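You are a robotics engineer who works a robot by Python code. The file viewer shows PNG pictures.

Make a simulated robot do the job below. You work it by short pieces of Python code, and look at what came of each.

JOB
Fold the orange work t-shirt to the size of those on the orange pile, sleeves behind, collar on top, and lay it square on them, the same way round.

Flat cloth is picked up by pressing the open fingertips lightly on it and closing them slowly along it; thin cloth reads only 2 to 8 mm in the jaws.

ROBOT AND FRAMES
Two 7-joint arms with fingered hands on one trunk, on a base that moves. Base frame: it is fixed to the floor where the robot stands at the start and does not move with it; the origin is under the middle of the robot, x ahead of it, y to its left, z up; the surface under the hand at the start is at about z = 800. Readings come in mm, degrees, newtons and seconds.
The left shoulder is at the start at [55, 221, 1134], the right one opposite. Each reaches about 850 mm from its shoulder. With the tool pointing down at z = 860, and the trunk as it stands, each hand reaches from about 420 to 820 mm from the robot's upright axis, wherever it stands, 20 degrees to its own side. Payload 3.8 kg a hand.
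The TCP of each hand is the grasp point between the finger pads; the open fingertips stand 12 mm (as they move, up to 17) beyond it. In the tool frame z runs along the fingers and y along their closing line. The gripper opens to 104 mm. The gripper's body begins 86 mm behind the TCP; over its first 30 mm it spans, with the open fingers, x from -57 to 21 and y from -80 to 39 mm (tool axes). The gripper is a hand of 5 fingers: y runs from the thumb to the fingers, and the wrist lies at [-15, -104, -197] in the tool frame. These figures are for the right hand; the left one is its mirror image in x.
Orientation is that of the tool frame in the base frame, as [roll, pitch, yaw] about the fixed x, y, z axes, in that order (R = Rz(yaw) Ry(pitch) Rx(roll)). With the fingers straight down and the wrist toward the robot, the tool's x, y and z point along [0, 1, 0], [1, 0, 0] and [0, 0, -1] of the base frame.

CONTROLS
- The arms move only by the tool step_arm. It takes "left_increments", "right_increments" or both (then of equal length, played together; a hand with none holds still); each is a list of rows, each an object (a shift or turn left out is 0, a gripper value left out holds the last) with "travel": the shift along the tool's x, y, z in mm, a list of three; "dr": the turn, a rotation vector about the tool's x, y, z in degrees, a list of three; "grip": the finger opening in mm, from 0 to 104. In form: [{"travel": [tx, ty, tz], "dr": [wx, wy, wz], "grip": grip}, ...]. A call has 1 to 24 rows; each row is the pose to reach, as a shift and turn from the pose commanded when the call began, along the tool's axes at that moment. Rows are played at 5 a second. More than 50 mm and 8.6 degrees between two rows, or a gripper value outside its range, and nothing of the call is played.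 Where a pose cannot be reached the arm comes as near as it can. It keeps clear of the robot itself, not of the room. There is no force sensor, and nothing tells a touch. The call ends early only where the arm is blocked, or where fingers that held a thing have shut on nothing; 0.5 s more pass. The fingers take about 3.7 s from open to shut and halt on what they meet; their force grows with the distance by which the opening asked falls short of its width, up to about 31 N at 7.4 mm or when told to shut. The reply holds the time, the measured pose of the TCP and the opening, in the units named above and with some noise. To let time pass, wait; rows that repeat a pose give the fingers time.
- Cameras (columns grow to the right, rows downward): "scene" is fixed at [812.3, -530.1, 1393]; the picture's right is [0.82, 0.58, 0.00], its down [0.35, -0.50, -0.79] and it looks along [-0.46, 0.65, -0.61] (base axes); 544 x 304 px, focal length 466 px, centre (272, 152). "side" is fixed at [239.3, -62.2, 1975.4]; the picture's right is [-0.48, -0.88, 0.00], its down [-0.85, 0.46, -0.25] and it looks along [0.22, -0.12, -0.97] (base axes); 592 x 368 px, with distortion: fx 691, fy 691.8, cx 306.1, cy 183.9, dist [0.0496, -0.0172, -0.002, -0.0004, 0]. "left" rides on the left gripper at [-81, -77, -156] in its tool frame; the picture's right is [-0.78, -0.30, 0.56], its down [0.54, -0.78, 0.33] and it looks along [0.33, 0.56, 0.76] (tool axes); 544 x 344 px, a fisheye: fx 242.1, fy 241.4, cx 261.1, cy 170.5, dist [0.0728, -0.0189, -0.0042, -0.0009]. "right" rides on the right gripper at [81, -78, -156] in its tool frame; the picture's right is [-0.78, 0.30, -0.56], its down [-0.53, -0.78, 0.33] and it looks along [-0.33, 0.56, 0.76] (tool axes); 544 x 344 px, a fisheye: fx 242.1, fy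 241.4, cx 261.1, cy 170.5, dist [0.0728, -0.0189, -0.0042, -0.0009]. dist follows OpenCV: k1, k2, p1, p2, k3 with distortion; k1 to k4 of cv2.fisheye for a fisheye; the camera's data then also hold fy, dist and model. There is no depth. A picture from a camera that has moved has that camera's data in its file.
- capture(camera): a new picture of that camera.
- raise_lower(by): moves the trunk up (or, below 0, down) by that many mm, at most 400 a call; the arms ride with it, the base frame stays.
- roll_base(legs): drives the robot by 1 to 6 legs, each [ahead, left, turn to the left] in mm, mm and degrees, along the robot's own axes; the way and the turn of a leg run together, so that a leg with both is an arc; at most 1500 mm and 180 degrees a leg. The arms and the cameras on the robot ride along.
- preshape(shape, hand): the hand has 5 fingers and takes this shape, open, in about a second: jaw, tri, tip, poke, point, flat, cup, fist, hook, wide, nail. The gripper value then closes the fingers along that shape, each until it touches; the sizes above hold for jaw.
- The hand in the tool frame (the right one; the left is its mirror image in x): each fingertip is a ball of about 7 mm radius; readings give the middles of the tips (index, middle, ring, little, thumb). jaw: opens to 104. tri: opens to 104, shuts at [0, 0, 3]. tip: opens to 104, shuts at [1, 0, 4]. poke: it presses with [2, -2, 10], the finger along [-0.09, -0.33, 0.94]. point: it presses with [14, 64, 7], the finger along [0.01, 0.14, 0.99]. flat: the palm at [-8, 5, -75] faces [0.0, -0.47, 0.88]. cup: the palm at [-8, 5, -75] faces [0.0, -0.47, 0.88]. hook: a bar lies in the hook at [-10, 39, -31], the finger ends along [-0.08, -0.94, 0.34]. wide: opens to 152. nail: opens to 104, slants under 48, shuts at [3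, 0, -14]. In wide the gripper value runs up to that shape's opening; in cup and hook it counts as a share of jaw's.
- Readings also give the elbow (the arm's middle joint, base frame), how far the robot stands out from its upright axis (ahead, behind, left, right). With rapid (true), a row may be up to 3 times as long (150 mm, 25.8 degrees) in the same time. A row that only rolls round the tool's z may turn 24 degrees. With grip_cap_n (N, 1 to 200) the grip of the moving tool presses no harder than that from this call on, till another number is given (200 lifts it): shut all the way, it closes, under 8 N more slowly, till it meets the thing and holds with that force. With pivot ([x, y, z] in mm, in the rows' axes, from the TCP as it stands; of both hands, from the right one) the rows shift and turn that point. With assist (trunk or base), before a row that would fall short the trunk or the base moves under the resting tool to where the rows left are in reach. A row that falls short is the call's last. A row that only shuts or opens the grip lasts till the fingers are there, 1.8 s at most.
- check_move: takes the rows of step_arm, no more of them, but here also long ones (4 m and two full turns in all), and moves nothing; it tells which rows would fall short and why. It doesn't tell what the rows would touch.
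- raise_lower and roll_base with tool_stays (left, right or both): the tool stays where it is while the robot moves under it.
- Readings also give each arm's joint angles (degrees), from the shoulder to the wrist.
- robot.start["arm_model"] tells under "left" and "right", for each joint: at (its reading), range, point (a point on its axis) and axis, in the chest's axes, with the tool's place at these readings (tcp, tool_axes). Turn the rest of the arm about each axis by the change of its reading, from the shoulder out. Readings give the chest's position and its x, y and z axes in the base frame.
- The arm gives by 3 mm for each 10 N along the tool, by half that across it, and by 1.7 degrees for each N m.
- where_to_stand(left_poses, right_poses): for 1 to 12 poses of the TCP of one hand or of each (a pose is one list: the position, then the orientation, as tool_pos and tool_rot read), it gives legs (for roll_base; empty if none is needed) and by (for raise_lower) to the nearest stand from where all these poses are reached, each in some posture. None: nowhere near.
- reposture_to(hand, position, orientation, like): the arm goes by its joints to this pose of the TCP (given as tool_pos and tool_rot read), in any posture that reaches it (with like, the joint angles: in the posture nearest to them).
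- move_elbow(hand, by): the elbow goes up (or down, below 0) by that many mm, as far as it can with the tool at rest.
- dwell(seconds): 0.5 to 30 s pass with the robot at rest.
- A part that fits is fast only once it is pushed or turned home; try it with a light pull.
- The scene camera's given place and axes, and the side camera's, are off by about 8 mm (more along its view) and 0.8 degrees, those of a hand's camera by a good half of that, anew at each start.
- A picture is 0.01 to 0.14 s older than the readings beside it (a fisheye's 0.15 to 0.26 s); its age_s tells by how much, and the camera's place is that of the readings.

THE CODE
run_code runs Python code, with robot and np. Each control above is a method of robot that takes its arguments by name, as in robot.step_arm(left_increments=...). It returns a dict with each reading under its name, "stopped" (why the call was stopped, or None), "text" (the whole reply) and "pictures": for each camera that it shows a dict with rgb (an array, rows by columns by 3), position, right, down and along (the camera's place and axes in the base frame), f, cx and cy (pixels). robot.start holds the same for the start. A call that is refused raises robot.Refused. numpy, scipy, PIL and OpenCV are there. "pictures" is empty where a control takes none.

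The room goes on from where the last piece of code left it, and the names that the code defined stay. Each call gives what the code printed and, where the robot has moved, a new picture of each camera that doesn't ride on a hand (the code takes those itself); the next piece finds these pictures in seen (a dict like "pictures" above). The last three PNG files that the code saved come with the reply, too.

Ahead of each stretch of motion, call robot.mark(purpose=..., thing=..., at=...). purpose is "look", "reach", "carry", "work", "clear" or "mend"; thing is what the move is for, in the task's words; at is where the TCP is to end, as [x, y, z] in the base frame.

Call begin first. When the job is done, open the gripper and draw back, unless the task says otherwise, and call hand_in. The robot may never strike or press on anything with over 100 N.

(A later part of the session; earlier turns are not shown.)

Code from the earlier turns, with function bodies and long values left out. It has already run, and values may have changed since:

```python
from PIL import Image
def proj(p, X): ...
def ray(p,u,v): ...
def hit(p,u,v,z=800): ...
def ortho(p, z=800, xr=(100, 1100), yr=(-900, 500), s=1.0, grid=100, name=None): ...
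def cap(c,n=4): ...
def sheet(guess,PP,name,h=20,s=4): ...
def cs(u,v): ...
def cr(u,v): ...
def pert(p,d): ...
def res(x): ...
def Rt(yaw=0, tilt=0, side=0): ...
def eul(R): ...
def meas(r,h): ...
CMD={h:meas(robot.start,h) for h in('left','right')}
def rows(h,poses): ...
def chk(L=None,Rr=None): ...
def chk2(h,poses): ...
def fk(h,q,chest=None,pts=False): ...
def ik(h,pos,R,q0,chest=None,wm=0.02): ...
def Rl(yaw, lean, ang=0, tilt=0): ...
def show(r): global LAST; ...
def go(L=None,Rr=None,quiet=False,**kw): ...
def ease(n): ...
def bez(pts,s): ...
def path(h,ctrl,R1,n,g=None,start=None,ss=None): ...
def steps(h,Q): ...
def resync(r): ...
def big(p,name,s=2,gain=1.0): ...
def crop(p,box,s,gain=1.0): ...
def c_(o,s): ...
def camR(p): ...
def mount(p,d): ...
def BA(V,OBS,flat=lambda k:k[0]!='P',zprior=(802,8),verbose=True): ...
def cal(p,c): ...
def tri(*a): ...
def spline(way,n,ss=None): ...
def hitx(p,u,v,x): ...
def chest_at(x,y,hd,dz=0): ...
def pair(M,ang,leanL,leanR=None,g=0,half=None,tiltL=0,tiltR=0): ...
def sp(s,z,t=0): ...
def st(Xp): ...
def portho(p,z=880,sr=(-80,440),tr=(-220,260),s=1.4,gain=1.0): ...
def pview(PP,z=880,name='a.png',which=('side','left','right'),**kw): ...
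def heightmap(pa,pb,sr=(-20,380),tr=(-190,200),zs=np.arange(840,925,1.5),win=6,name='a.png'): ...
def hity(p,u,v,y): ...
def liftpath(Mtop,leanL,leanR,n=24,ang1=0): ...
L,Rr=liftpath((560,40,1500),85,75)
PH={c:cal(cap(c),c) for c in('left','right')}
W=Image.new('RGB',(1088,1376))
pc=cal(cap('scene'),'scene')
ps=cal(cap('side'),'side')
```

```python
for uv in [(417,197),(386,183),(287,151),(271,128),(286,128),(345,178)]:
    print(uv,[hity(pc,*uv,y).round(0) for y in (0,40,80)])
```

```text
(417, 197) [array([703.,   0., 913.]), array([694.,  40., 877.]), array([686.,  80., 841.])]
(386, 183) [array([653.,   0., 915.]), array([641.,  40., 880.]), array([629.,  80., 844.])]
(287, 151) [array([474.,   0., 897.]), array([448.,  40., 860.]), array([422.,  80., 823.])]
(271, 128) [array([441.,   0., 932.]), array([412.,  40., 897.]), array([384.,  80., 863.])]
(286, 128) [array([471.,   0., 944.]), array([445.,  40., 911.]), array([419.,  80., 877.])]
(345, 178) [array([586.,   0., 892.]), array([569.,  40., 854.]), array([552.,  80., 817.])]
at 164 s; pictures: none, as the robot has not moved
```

```python
def laypath(dy,xe=535,ye=-430,tl=25,ll=35):
    # dy: offset added to y (to emulate another base place)
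    way=[[560,140,1500,0,85,75,0],[562,172,1452,0,78,68,0],[562,150,1415,0,72,62,0],[552,-130,1140,0,48,38,6],[xe+3,ye+40,875,0,ll+2,28,tl-2],[xe,ye,840,0,ll,28,tl]]
    way=np.array(way,float); way[:,1]+=dy
    S=spline(way,24,ss=(0.7*np.arange(1,25)/24+0.3*ease(24))); Q=[pair(s[:3],s[3],s[4],s[5],tiltL=s[6]) for s in S]
    return [q[0] for q in Q],[q[1] for q in Q]
def ck(L=None,Rr=None):
    kw={}
    if L: kw['left_increments']=rows('left',L)
    if Rr: kw['right_increments']=rows('right',Rr)
    c=robot.check_move(**kw); t='\n'.join(l for l in c['text'].split('\n') if 'fingertips' not in l); print(t); return 'every row' in t
for kw in [dict(),dict(tl=15,ll=32),dict(xe=520,tl=20,ll=32)]:
    L,Rr=laypath(-100,**kw); print(kw,steps('left',L),steps('right',Rr)); ck(L,Rr)
```

```text
{} (np.float64(42.84623453954169), np.float64(4.884884497721296)) (np.float64(42.84623453954169), np.float64(4.8848844977213))
left hand would fall short: row 23, 24 (row 23: joint 2 at its end (1 is at the shoulder); short by 32.0 mm and 2.0 degrees; the last pose is in reach with the trunk moved by -200.0 mm; with assist the robot looks for a place from which the rows are in reach)
right hand would fall short: row 1, 2 (row 1: the arm would meet the robot's body; short by 24.0 mm and 2.0 degrees; another posture of the arm reaches the last pose; with assist the robot looks for a place from which the rows are in reach)
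{'tl': 15, 'll': 32} (np.float64(42.84623453954169), np.float64(4.884884497721296)) (np.float64(42.84623453954169), np.float64(4.8848844977213))
left hand would fall short: row 22, 23, 24 (row 22: joint 2 at its end (1 is at the shoulder); short by 6.0 mm and 0.0 degrees; the last pose is in reach with the trunk moved by -100.0 mm; with assist the robot looks for a place from which the rows are in reach)
right hand would fall short: row 1, 2 (row 1: the arm would meet the robot's body; short by 24.0 mm and 2.0 degrees; another posture of the arm reaches the last pose; with assist the robot looks for a place from which the rows are in reach)
{'xe': 520, 'tl': 20, 'll': 32} (np.float64(42.865515483938424), np.float64(4.8854785538945285)) (np.float64(42.865515483938424), np.float64(4.885478553894501))
left hand would fall short: row 23, 24 (row 23: joint 2 at its end (1 is at the shoulder); short by 17.0 mm and 1.0 degrees; the last pose is in reach with the trunk moved by -200.0 mm; with assist the robot looks for a place from which the rows are in reach)
right hand would fall short: row 1, 2 (row 1: the arm would meet the robot's body; short by 24.0 mm and 2.0 degrees; another posture of the arm reaches the last pose; with assist the robot looks for a place from which the rows are in reach)
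at 164 s; pictures: scene, side
```

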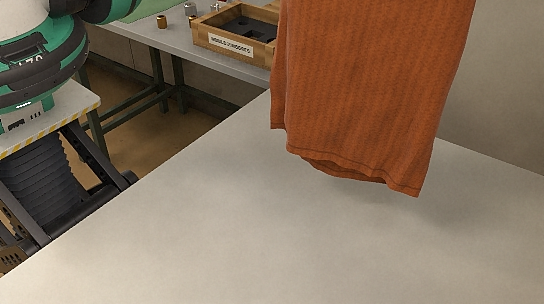

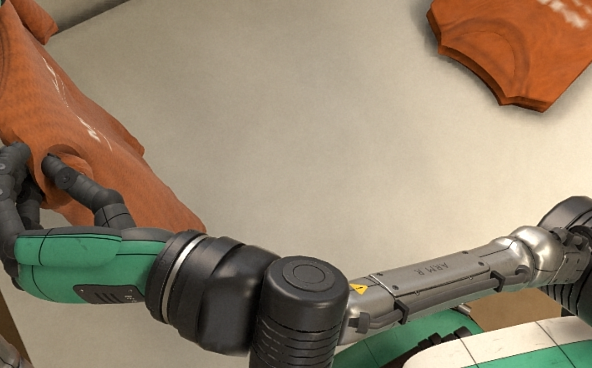

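```python
robot.mark(purpose='mend',thing='orange work t-shirt',at=[673,217,1500])
r=robot.roll_base(legs=[[0,177,0]]); resync(r); show(r)
M0=(CMD['left'][0]+CMD['right'][0])/2+[0,0,1.75]; print(M0)
way=[list(M0)+[0,85,75],[560,M0[1]-8,1450,0,78,68],[558,M0[1]-40,1405,0,72,62],[548,-120,1125,0,47,38]]
S=spline(way,16); Q=[pair(s[:3],s[3],s[4],s[5]) for s in S]; L=[q[0] for q in Q]; Rr=[q[1] for q in Q]
print(steps('left',L),steps('right',Rr))
if ck(L,Rr):
    robot.mark(purpose='mend',thing='orange work t-shirt',at=[661,-120,1125])
    r=go(L,Rr)
pc=cal(cap('scene'),'scene'); big(pc,'a.png',2.2,1.1)
```

```text
t 166.6 stopped None base [1.3, -33.4, -0.1] chest [19.7, -34.8, 1137.4]
left [672.7, 217.1, 1499.9] [180.0, -84.9, -0.2] gap 0.7 err [0. 0. 0.] q [129.2, 33.6, -55.2, 45.1, 101.0, -62.3, -105.3] elb [273.2, 328.1, 1275.0]
   tips [[-7.1, 11.3, 5.2], [11.8, 6.6, 3.8], [27.4, 1.9, -0.2], [42.8, 3.8, -12.2], [-0.1, 4.8, -1.5]]
right [447.2, 215.6, 1496.1] [179.6, 74.9, 179.8] gap 3.7 err [0. 0. 0.] q [158.4, -16.1, -78.2, 41.8, 91.0, -59.0, -40.1] elb [192.0, -147.0, 1368.9]
   tips [[7.5, 11.0, 4.0], [-9.0, 11.2, 3.9], [-27.3, 3.7, -0.3], [-43.0, 5.9, -12.5], [2.0, -4.8, 1.0]]
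[ 559.95  216.35 1499.75]
(np.float64(43.72976805607648), np.float64(3.5347901142861895)) (np.float64(43.72976805607648), np.float64(3.5443810025941325))
every row is in reach
t 170.7 stopped None base [1.3, -33.6, -0.1] chest [19.6, -34.5, 1137.5]
left [661.0, -120.2, 1125.0] [179.7, -47.4, 0.3] gap 0.7 err [-0.3 -0.2 -0. ] q [107.6, 17.0, -78.6, 75.6, 78.6, -49.9, -42.5] elb [343.1, 243.0, 1179.9]
   tips [[-7.4, 11.3, 6.0], [11.8, 6.6, 3.8], [27.4, 1.9, -0.2], [42.8, 3.8, -12.2], [-0.1, 4.8, -1.5]]
right [434.5, -119.8, 1121.7] [180.0, 38.3, -179.9] gap 3.7 err [-0.2  0.2  0.2] q [128.7, 66.2, -89.4, 131.9, 100.3, -53.7, -30.6] elb [184.0, -511.0, 1203.0]
   tips [[7.5, 11.0, 4.0], [-9.0, 11.2, 3.9], [-27.3, 3.7, -0.3], [-43.0, 5.9, -12.5], [2.0, -4.8, 1.0]]
at 172 s; pictures: scene, side, a.png
```

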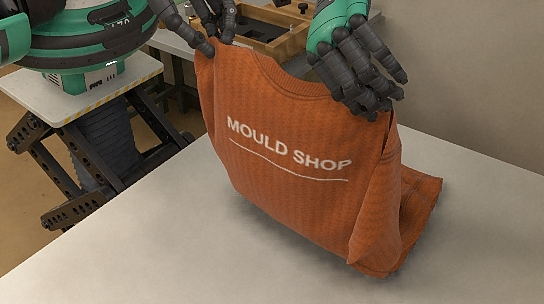

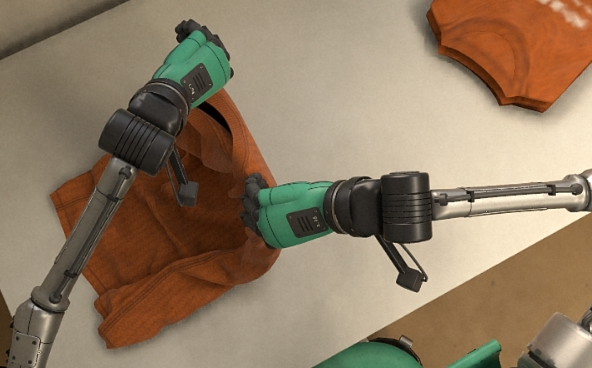

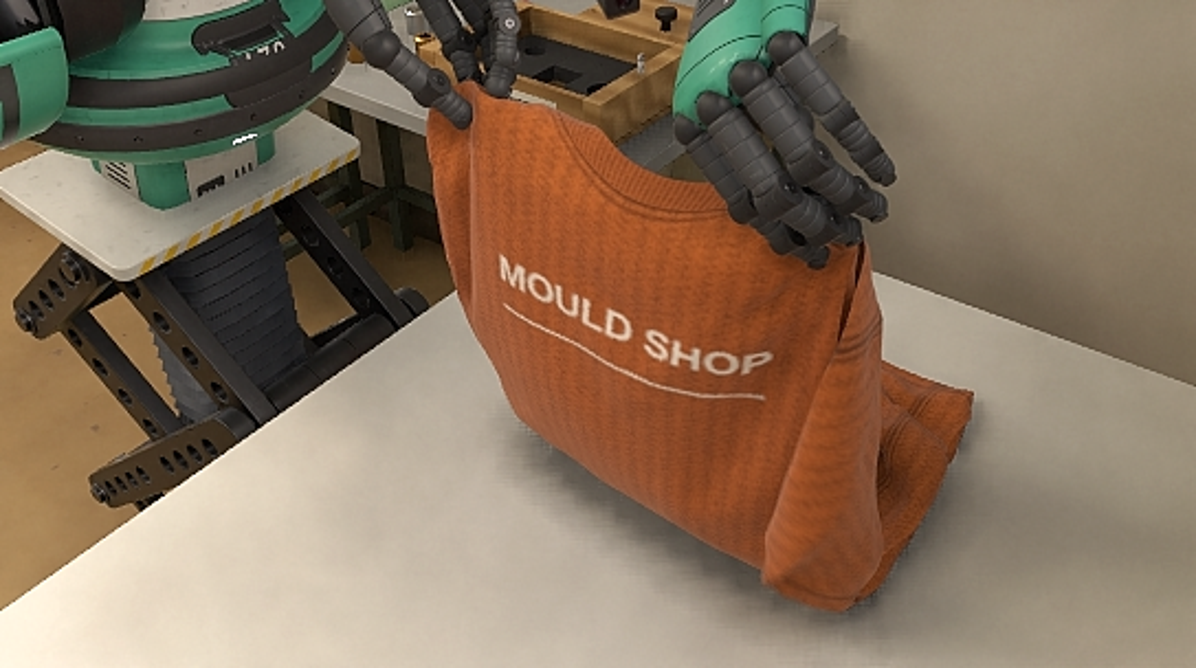

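```python
ps=cal(cap('side',6),'side')
ortho(dict(ps,rgb=np.clip(ps['rgb']*1.3,0,255).astype(np.uint8)),z=812,xr=(280,820),yr=(-300,280),s=2.0,grid=50,name='a.png')
PH={c:cal(cap(c),c) for c in('left','right')}
W=Image.new('RGB',(1088,1376))
for i,c in enumerate(('left','right')): W.paste(crop(PH[c],(0,0,544,344),2,1.2),(0,688*i))
W.save('c.png')
```

```text
at 172 s; pictures: a.png, c.png
```

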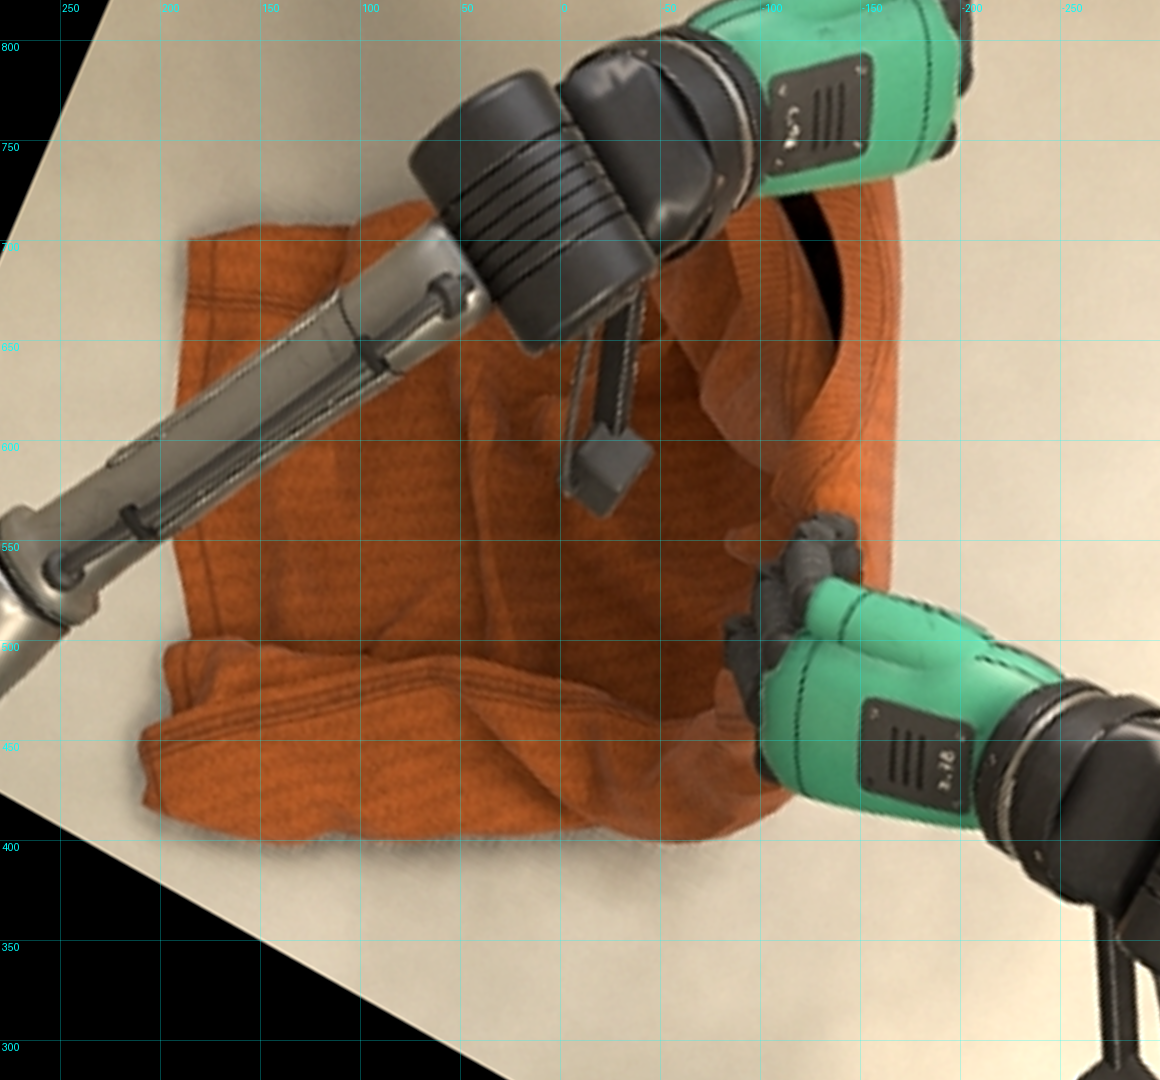

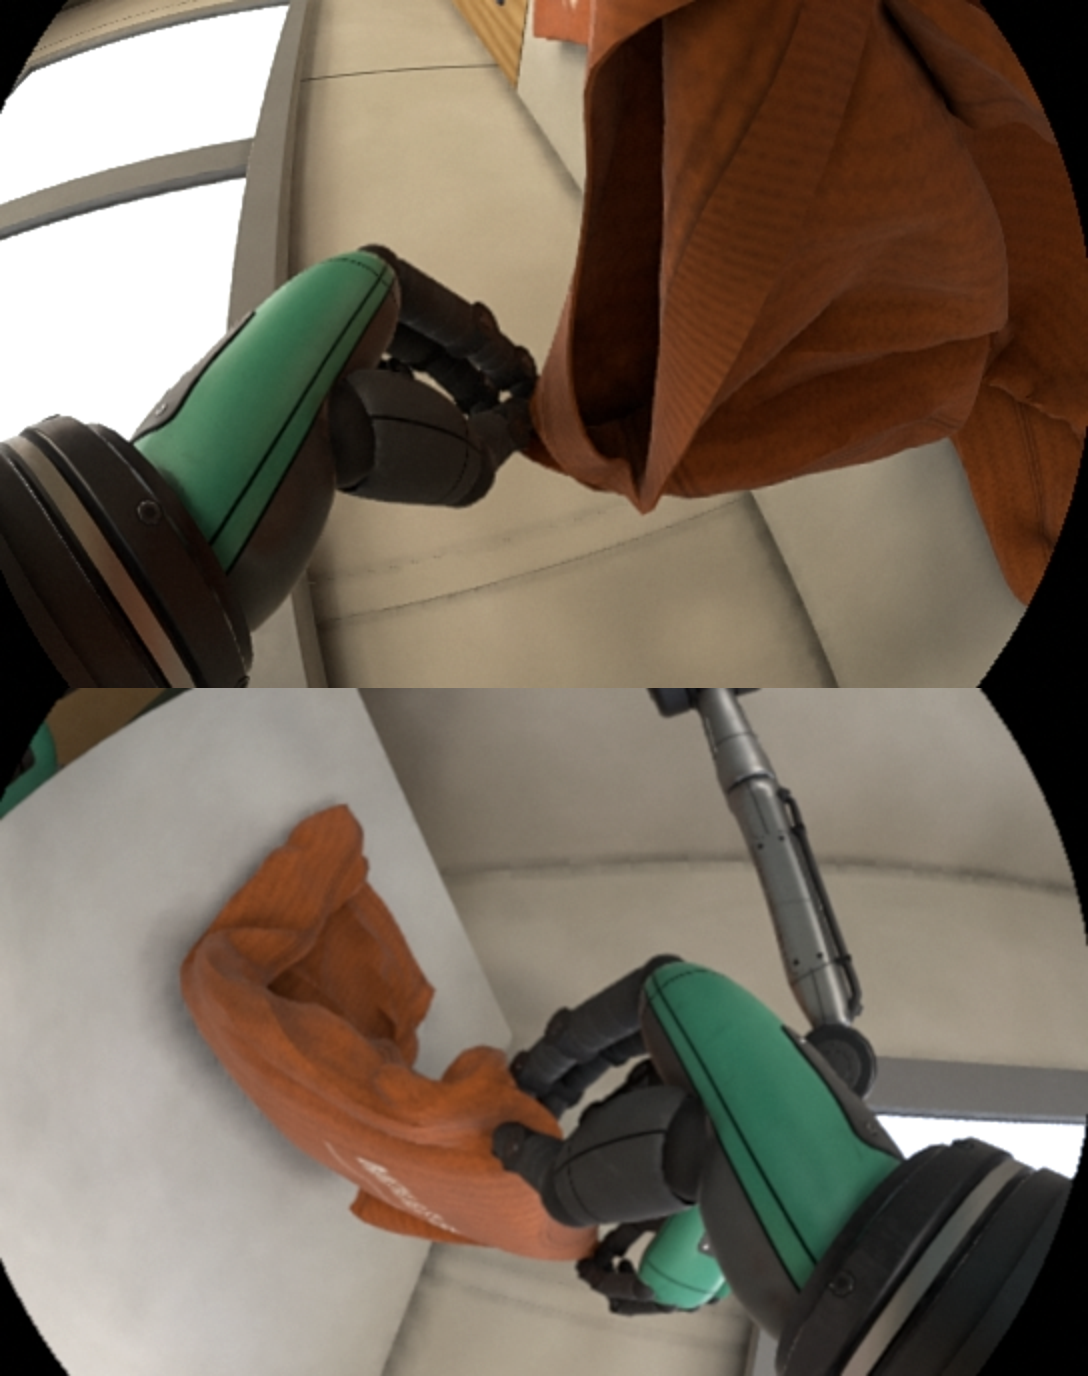

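```python
robot.mark(purpose='mend',thing='orange work t-shirt',at=[661,-120,1125])
r=robot.roll_base(legs=[[0,-125,0]],tool_stays='both'); resync(r); show(r)
M0=(CMD['left'][0]+CMD['right'][0])/2+[0,0,1.75]; print(M0)
way=[list(M0)+[0,47,38,0],[546,-270,985,0,39,32,6],[545,-385,875,0,33,28,12],[545,-425,836,0,32,28,15]]
S=spline(way,15); Q=[pair(s[:3],s[3],s[4],s[5],tiltL=s[6]) for s in S]; L=[q[0] for q in Q]; Rr=[q[1] for q in Q]
print(steps('left',L),steps('right',Rr))
if ck(L,Rr):
    robot.mark(purpose='mend',thing='orange work t-shirt',at=[658,-425,836])
    r=go(L,Rr)
ps=cal(cap('side',4),'side')
def gain(p,g): return dict(p,rgb=np.clip(p['rgb']*g,0,255).astype(np.uint8))
ortho(gain(ps,1.3),z=812,xr=(280,850),yr=(-600,280),s=1.5,grid=50,name='a.png')
PH={c:cal(cap(c),c) for c in('left','right')}
W=Image.new('RGB',(1088,1376))
for i,c in enumerate(('left','right')): W.paste(crop(PH[c],(0,0,544,344),2,1.2),(0,688*i))
W.save('c.png')
```

```text
t 174.8 stopped None base [5.5, -157.6, 0.0] chest [19.2, -161.0, 1138.5]
left [661.3, -120.7, 1125.4] [-179.9, -46.9, 0.0] gap 0.7 err [0. 0. 0.] q [104.1, 35.6, -74.1, 85.9, 87.0, -52.4, -53.9] elb [309.9, 207.9, 1163.1]
   tips [[-7.4, 11.3, 6.0], [11.8, 6.6, 3.8], [27.4, 1.9, -0.2], [42.8, 3.8, -12.2], [-0.1, 4.8, -1.5]]
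right [434.8, -120.7, 1121.3] [179.9, 38.0, 179.9] gap 3.7 err [0. 0. 0.] q [130.7, 40.2, -91.7, 124.0, 87.4, -51.1, -7.8] elb [265.0, -546.8, 1259.0]
   tips [[7.5, 11.0, 4.0], [-9.0, 11.2, 3.9], [-27.3, 3.7, -0.3], [-43.0, 5.9, -12.5], [2.0, -4.8, 1.0]]
[ 548.05 -120.7  1125.1 ]
(np.float64(38.31323804141542), np.float64(2.0605698911260997)) (np.float64(38.31323804141542), np.float64(1.2492378062239107))
left hand would fall short: row 14, 15 (row 14: joint 2 at its end (1 is at the shoulder); short by 18.0 mm and 1.0 degrees; the last pose is in reach with the trunk moved by -150.0 mm; with assist the robot looks for a place from which the rows are in reach)
at 179 s; pictures: scene, side, a.png, c.png
```

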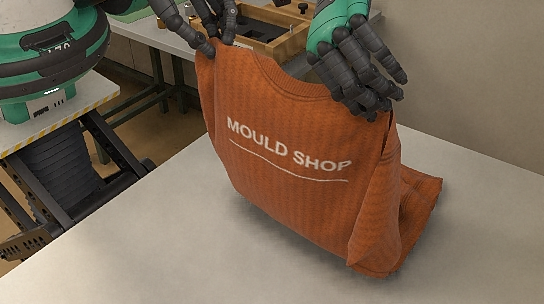

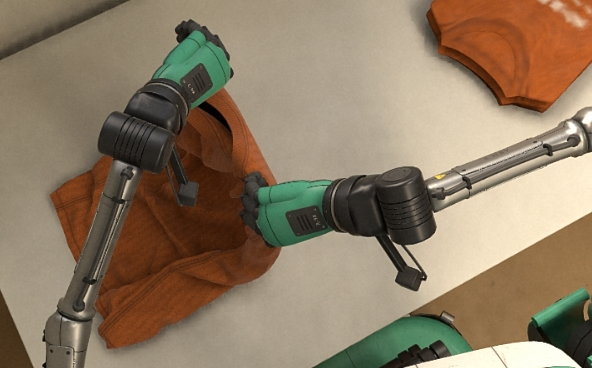

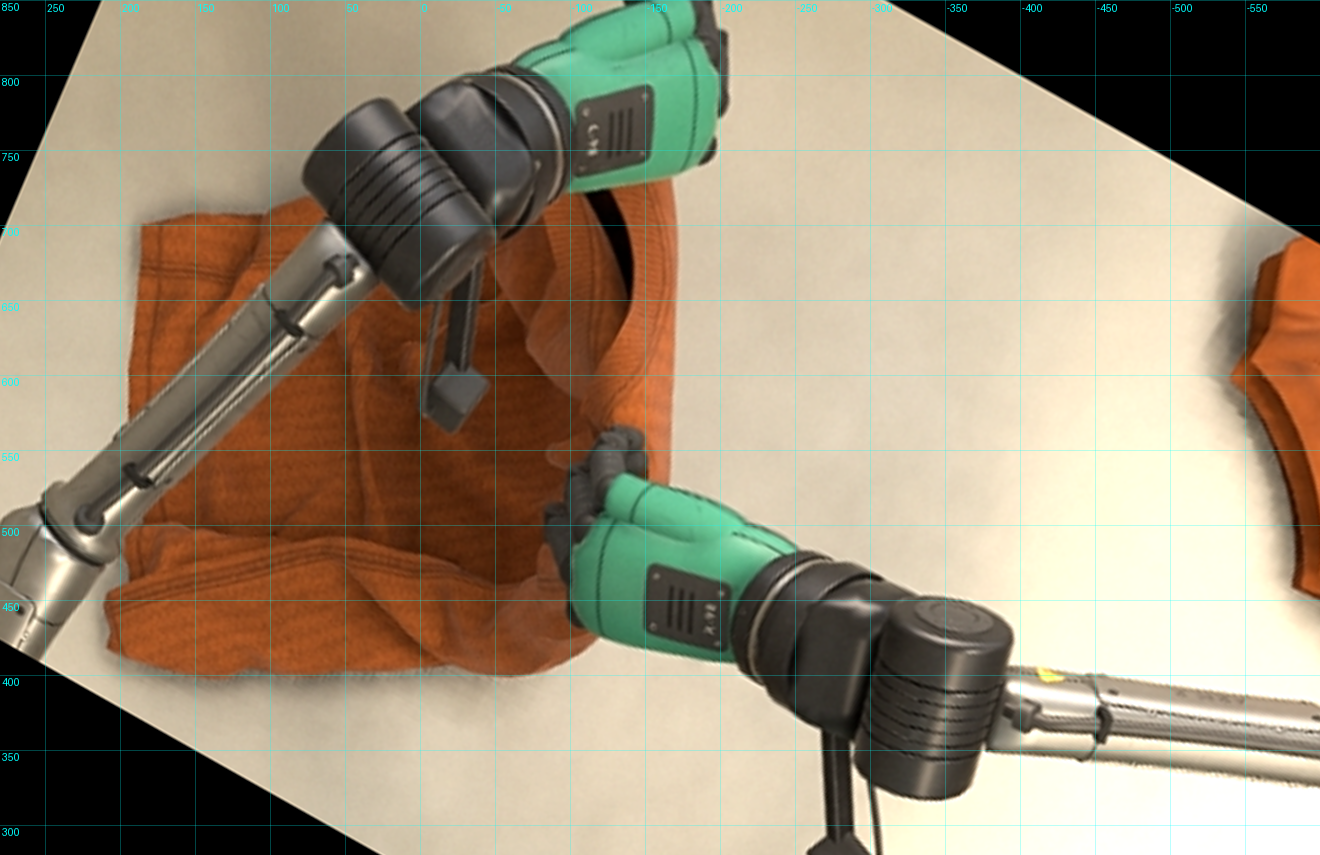

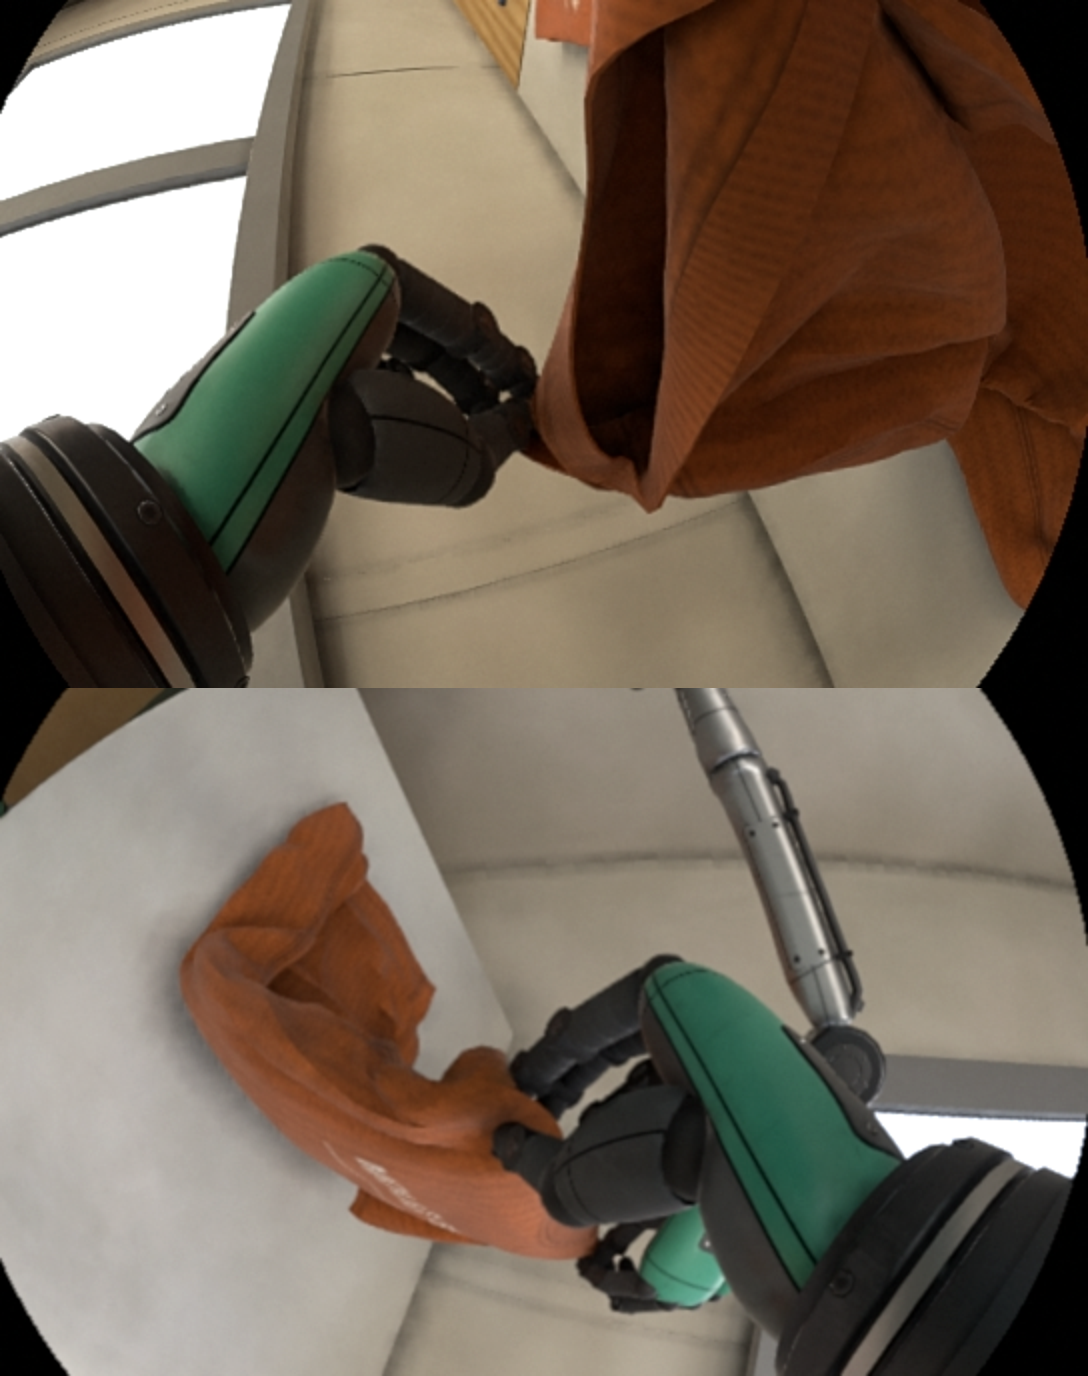

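```python
done=False
for xe,ye,ll,tl in [(543,-422,34,24),(540,-420,35,28),(538,-412,36,30)]:
    way=[list(M0)+[0,47,38,0],[546,-270,985,0,40,32,tl*0.45],[xe+1,ye+40,875,0,ll+1,28,tl*0.9],[xe,ye,837,0,ll,28,tl]]
    S=spline(way,15); Q=[pair(s[:3],s[3],s[4],s[5],tiltL=s[6]) for s in S]; L=[q[0] for q in Q]; Rr=[q[1] for q in Q]
    if ck(L,Rr):
        print(xe,ye,ll,tl)
        robot.mark(purpose='mend',thing='orange work t-shirt',at=[xe+113,ye,837])
        r=go(L,Rr); break
def look(xr=(280,850),yr=(-600,280),s=1.5,z=812,hands=True):
    global ps,pc,PH
    ps=cal(cap('side',4),'side'); pc=cal(cap('scene',3),'scene')
    ortho(gain(ps,1.3),z=z,xr=xr,yr=yr,s=s,grid=50,name='a.png')
    if hands:
        PH={c:cal(cap(c,3),c) for c in('left','right')}
        W=Image.new('RGB',(1088,1376))
        for i,c in enumerate(('left','right')): W.paste(crop(PH[c],(0,0,544,344),2,1.2),(0,688*i))
        W.save('c.png')
look()
```

```text
left hand would fall short: row 14, 15 (row 14: joint 2 at its end (1 is at the shoulder); short by 15.0 mm and 1.0 degrees; the last pose is in reach with the trunk moved by -150.0 mm; with assist the robot looks for a place from which the rows are in reach)
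left hand would fall short: row 14, 15 (row 14: joint 2 at its end (1 is at the shoulder); short by 13.0 mm and 1.0 degrees; the last pose is in reach with the trunk moved by -150.0 mm; with assist the robot looks for a place from which the rows are in reach)
left hand would fall short: row 14, 15 (row 14: the arm is stretched; short by 7.0 mm and 0.0 degrees; the last pose is in reach with the trunk moved by -100.0 mm; with assist the robot looks for a place from which the rows are in reach)
at 179 s; pictures: scene, side, a.png, c.png
```

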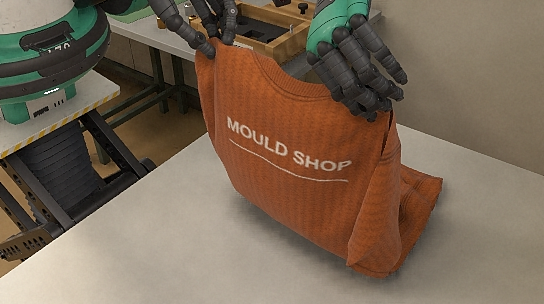

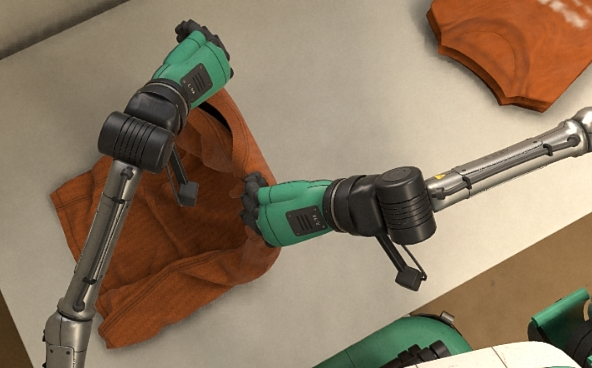

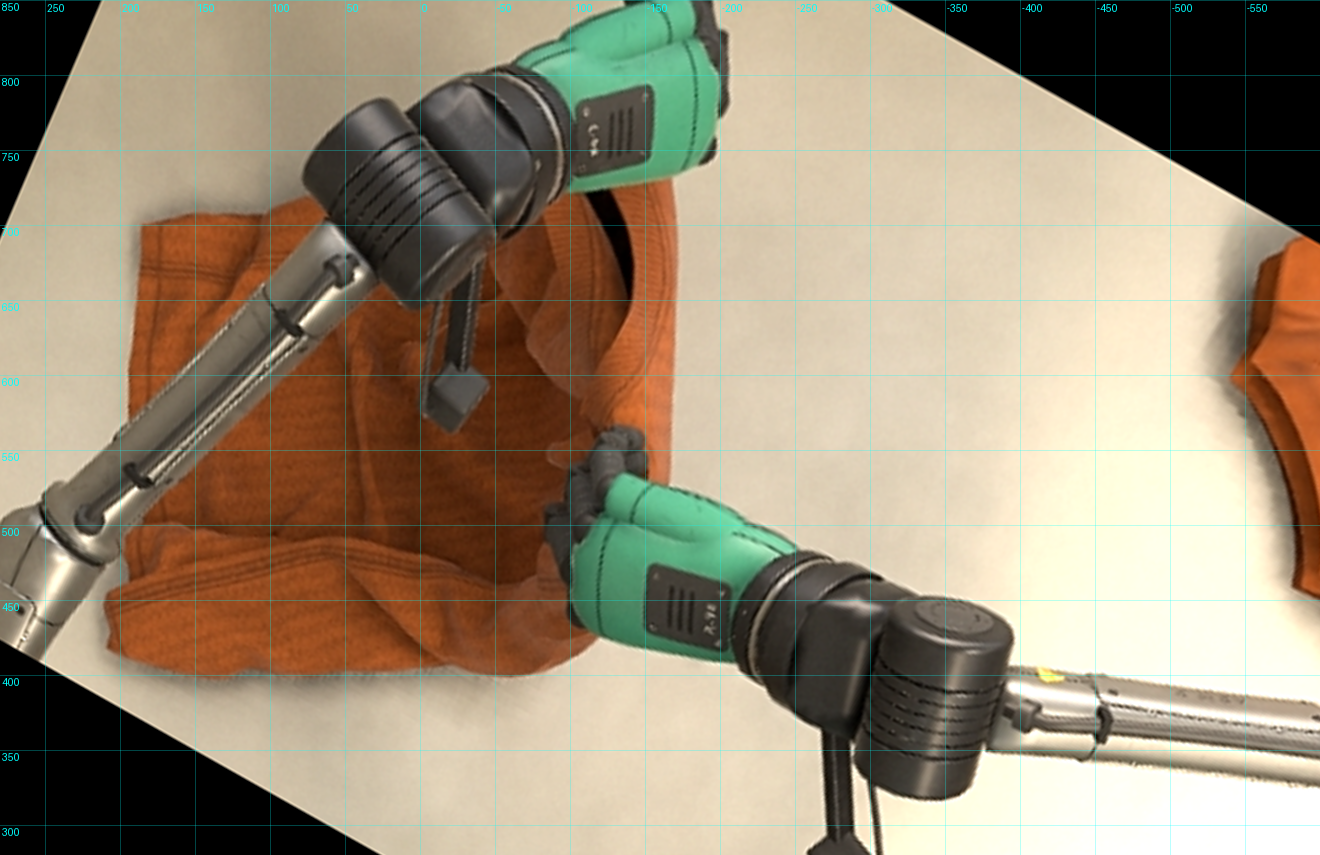

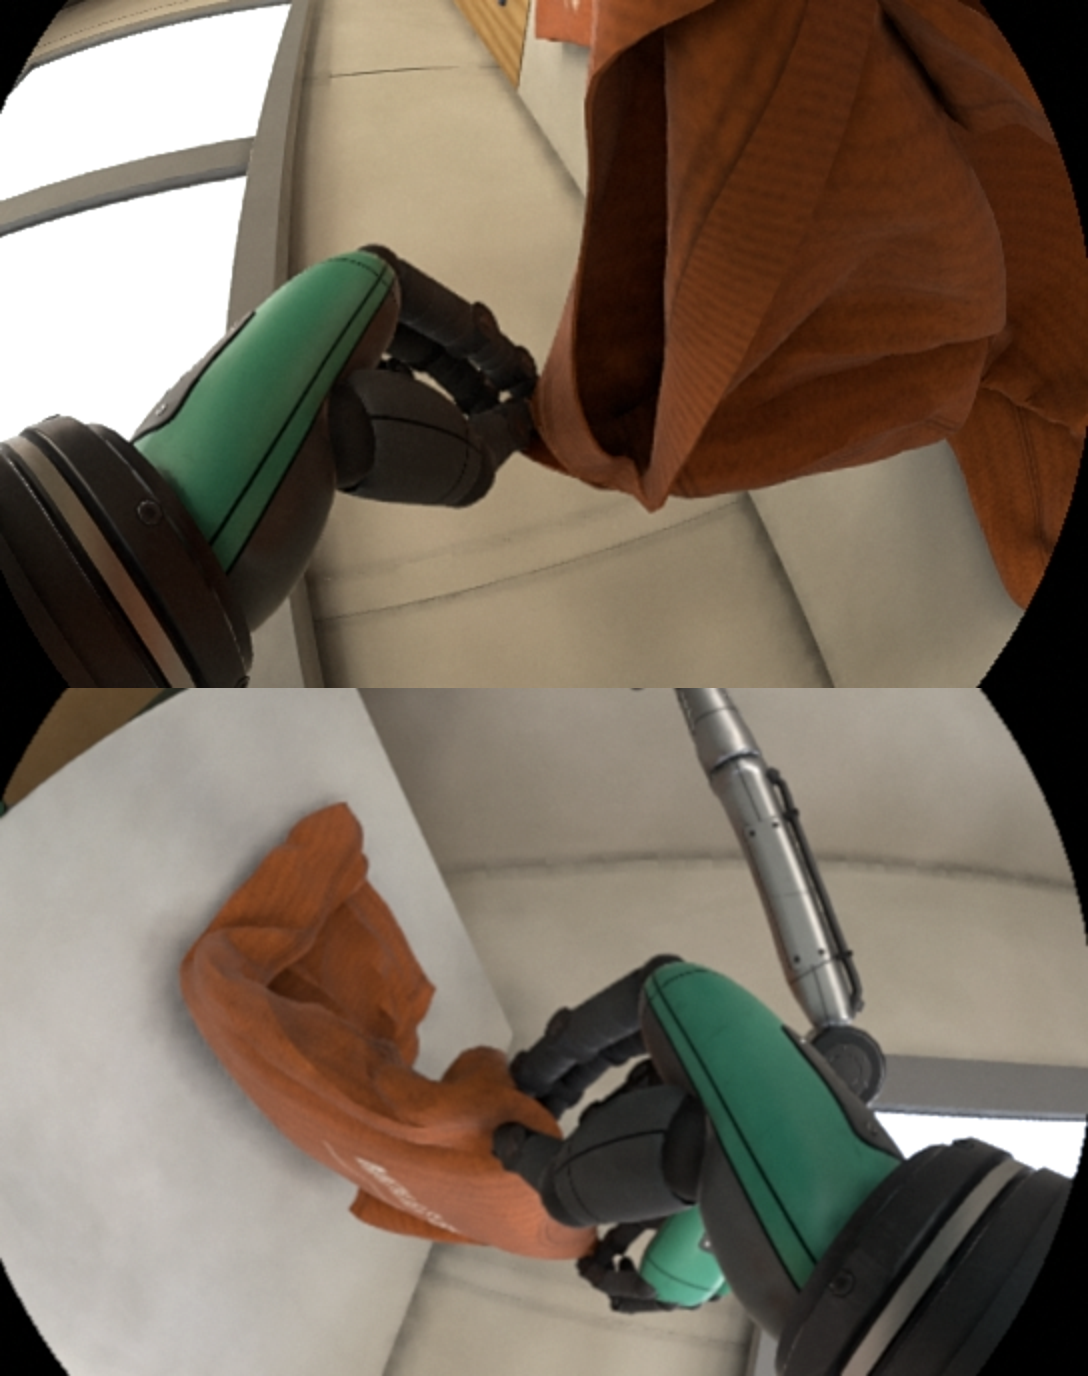

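```python
robot.mark(purpose='mend',thing='orange work t-shirt',at=[658,-445,837])
r=robot.roll_base(legs=[[0,-60,0]]); resync(r)
M0=(CMD['left'][0]+CMD['right'][0])/2+[0,0,1.75]; print(M0,r['robot x, y, heading'])
for xe,ye,ll,tl in [(546,-448,32,12),(545,-445,34,20),(542,-440,35,25)]:
    way=[list(M0)+[0,47,38,0],[547,-305,985,0,39,32,tl*0.45],[xe+1,ye+40,875,0,ll+1,28,tl*0.9],[xe,ye,836,0,ll,28,tl]]
    S=spline(way,14); Q=[pair(s[:3],s[3],s[4],s[5],tiltL=s[6]) for s in S]; L=[q[0] for q in Q]; Rr=[q[1] for q in Q]
    if ck(L,Rr):
        print(xe,ye,ll,tl)
        r=go(L,Rr); break
look()
```

```text
[ 548.05 -178.6  1124.85] [5.6, -217.4, -0.1]
every row is in reach
546 -448 32 12
t 184.5 stopped None base [5.5, -217.2, -0.1] chest [19.1, -219.1, 1138.6]
left [658.7, -447.7, 836.0] [168.1, -32.0, 0.0] gap 0.7 err [-0.6  0.3  0. ] q [81.1, -21.2, -75.0, 16.4, 107.3, -34.7, -92.9] elb [310.0, -131.1, 1058.9]
   tips [[-7.4, 11.3, 6.0], [11.8, 6.6, 3.8], [27.4, 1.9, -0.2], [42.8, 3.8, -12.2], [-0.1, 4.8, -1.5]]
right [433.3, -448.2, 833.1] [-179.9, 28.2, -179.9] gap 1.5 err [ 0.6 -0.2  0.6] q [99.4, 87.7, -112.7, 125.8, 101.3, -30.6, -76.0] elb [98.1, -731.1, 1122.1]
   tips [[6.7, 10.9, 5.0], [-11.7, 10.6, 4.7], [-26.6, 3.2, -0.1], [-43.4, 5.0, -12.0], [2.0, -4.8, 1.0]]
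at 189 s; pictures: scene, side, a.png, c.png
```

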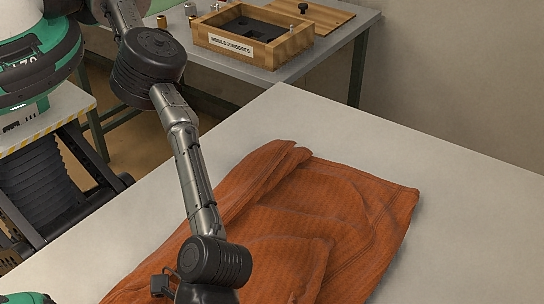

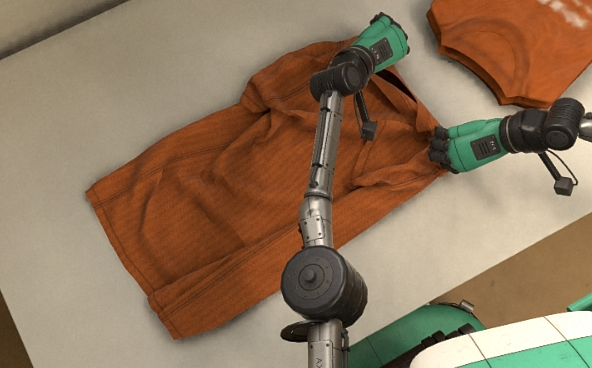

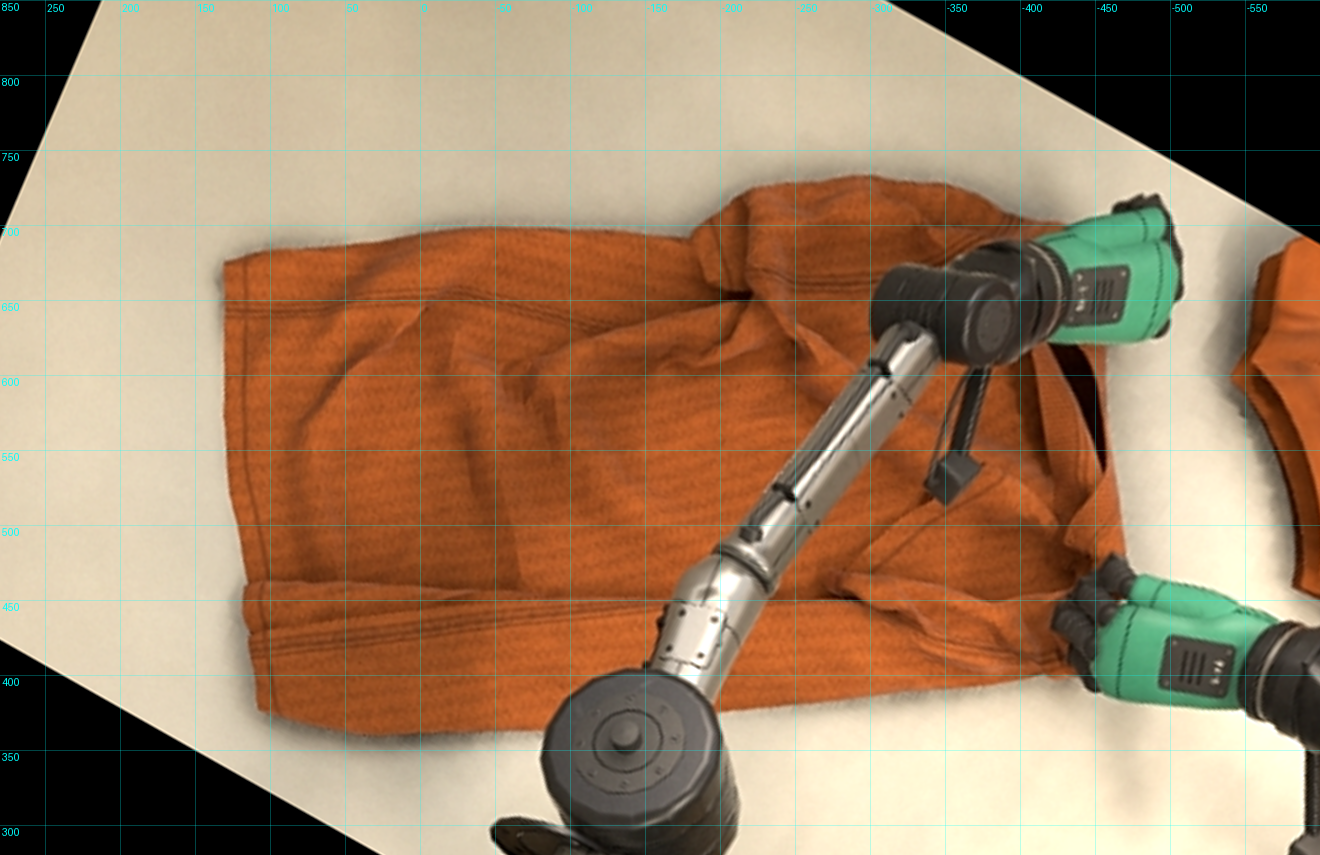

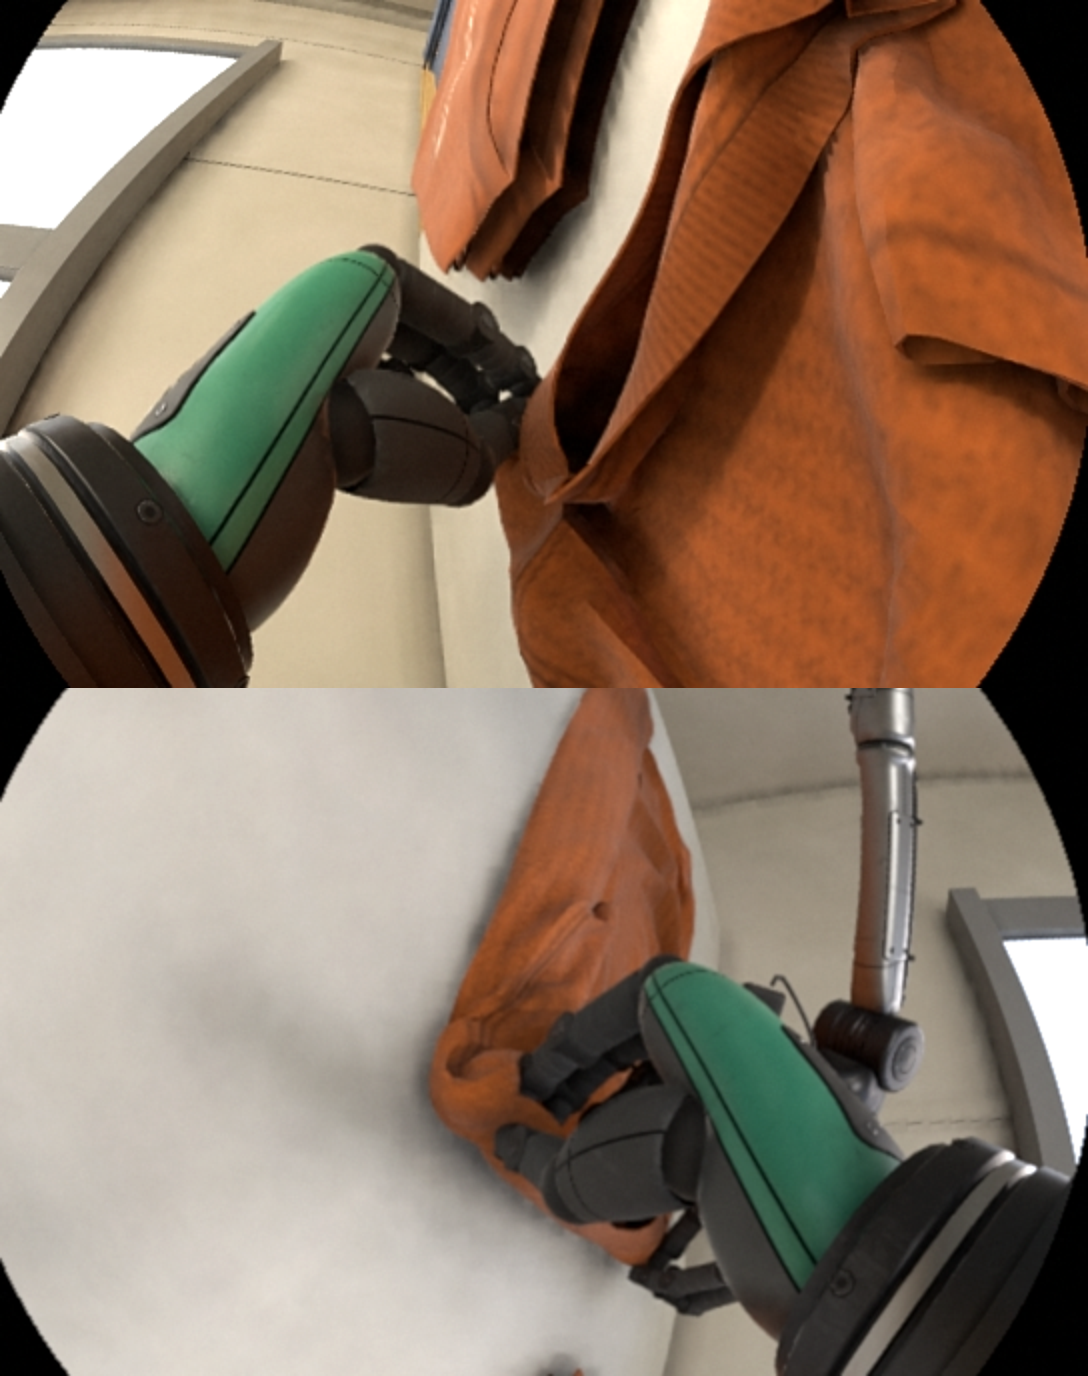

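```python
pL,RL=CMD['left']; pR,RR=CMD['right']
L=[(pL+[0,-1,0],RL,18),(pL+[0,-3,5],RL,34),(pL+[0,-5,16],RL,46)]
Rr=[(pR+[0,-1,0],RR,18),(pR+[0,-3,5],RR,34),(pR+[0,-5,16],RR,46)]
L+=path('left',[pL+[-10,0,170],np.array([560,-150,1060.]),np.array([490,150,1000.])],Rt(-10,5),21,g=55,start=L[-1][:2])
Rr+=path('right',[pR+[0,-5,120],np.array([450,-490,990.])],Rt(10,5),21,g=55,start=Rr[-1][:2])
print(steps('left',L),steps('right',Rr))
if ck(L,Rr):
    robot.mark(purpose='clear',thing='orange work t-shirt',at=[490,150,1000])
    r=go(L,Rr)
    look(xr=(300,800),yr=(-560,200),s=1.8)
```

```text
(np.float64(45.68899091541765), np.float64(5.688953847651573)) (np.float64(11.180339887498949), np.float64(5.410400167609498))
every row is in reach
t 198.7 stopped None base [5.6, -217.2, -0.1] chest [19.0, -219.9, 1138.3]
left [490.0, 150.1, 1000.1] [174.8, -0.3, 79.9] gap 52.9 err [0.  0.1 0.1] q [113.3, 94.1, -94.2, 118.7, 82.1, -58.7, 17.2] elb [67.0, 295.1, 1133.0]
   tips [[-6.2, 34.2, 4.3], [10.9, 34.6, 3.3], [28.5, 35.6, 0.5], [42.6, 37.6, -11.6], [0.0, -34.8, 2.4]]
right [450.6, -490.6, 990.4] [175.0, 0.1, 100.1] gap 54.4 err [ 0.6 -0.6  0.4] q [110.8, 91.4, -92.3, 135.4, 71.3, -62.6, 39.2] elb [80.8, -733.1, 1136.2]
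   tips [[6.3, 34.8, 3.2], [-11.5, 33.8, 4.8], [-27.4, 35.0, 0.2], [-42.3, 36.9, -11.5], [-0.5, -35.9, 3.4]]
at 199 s; pictures: scene, side, a.png, c.png
```

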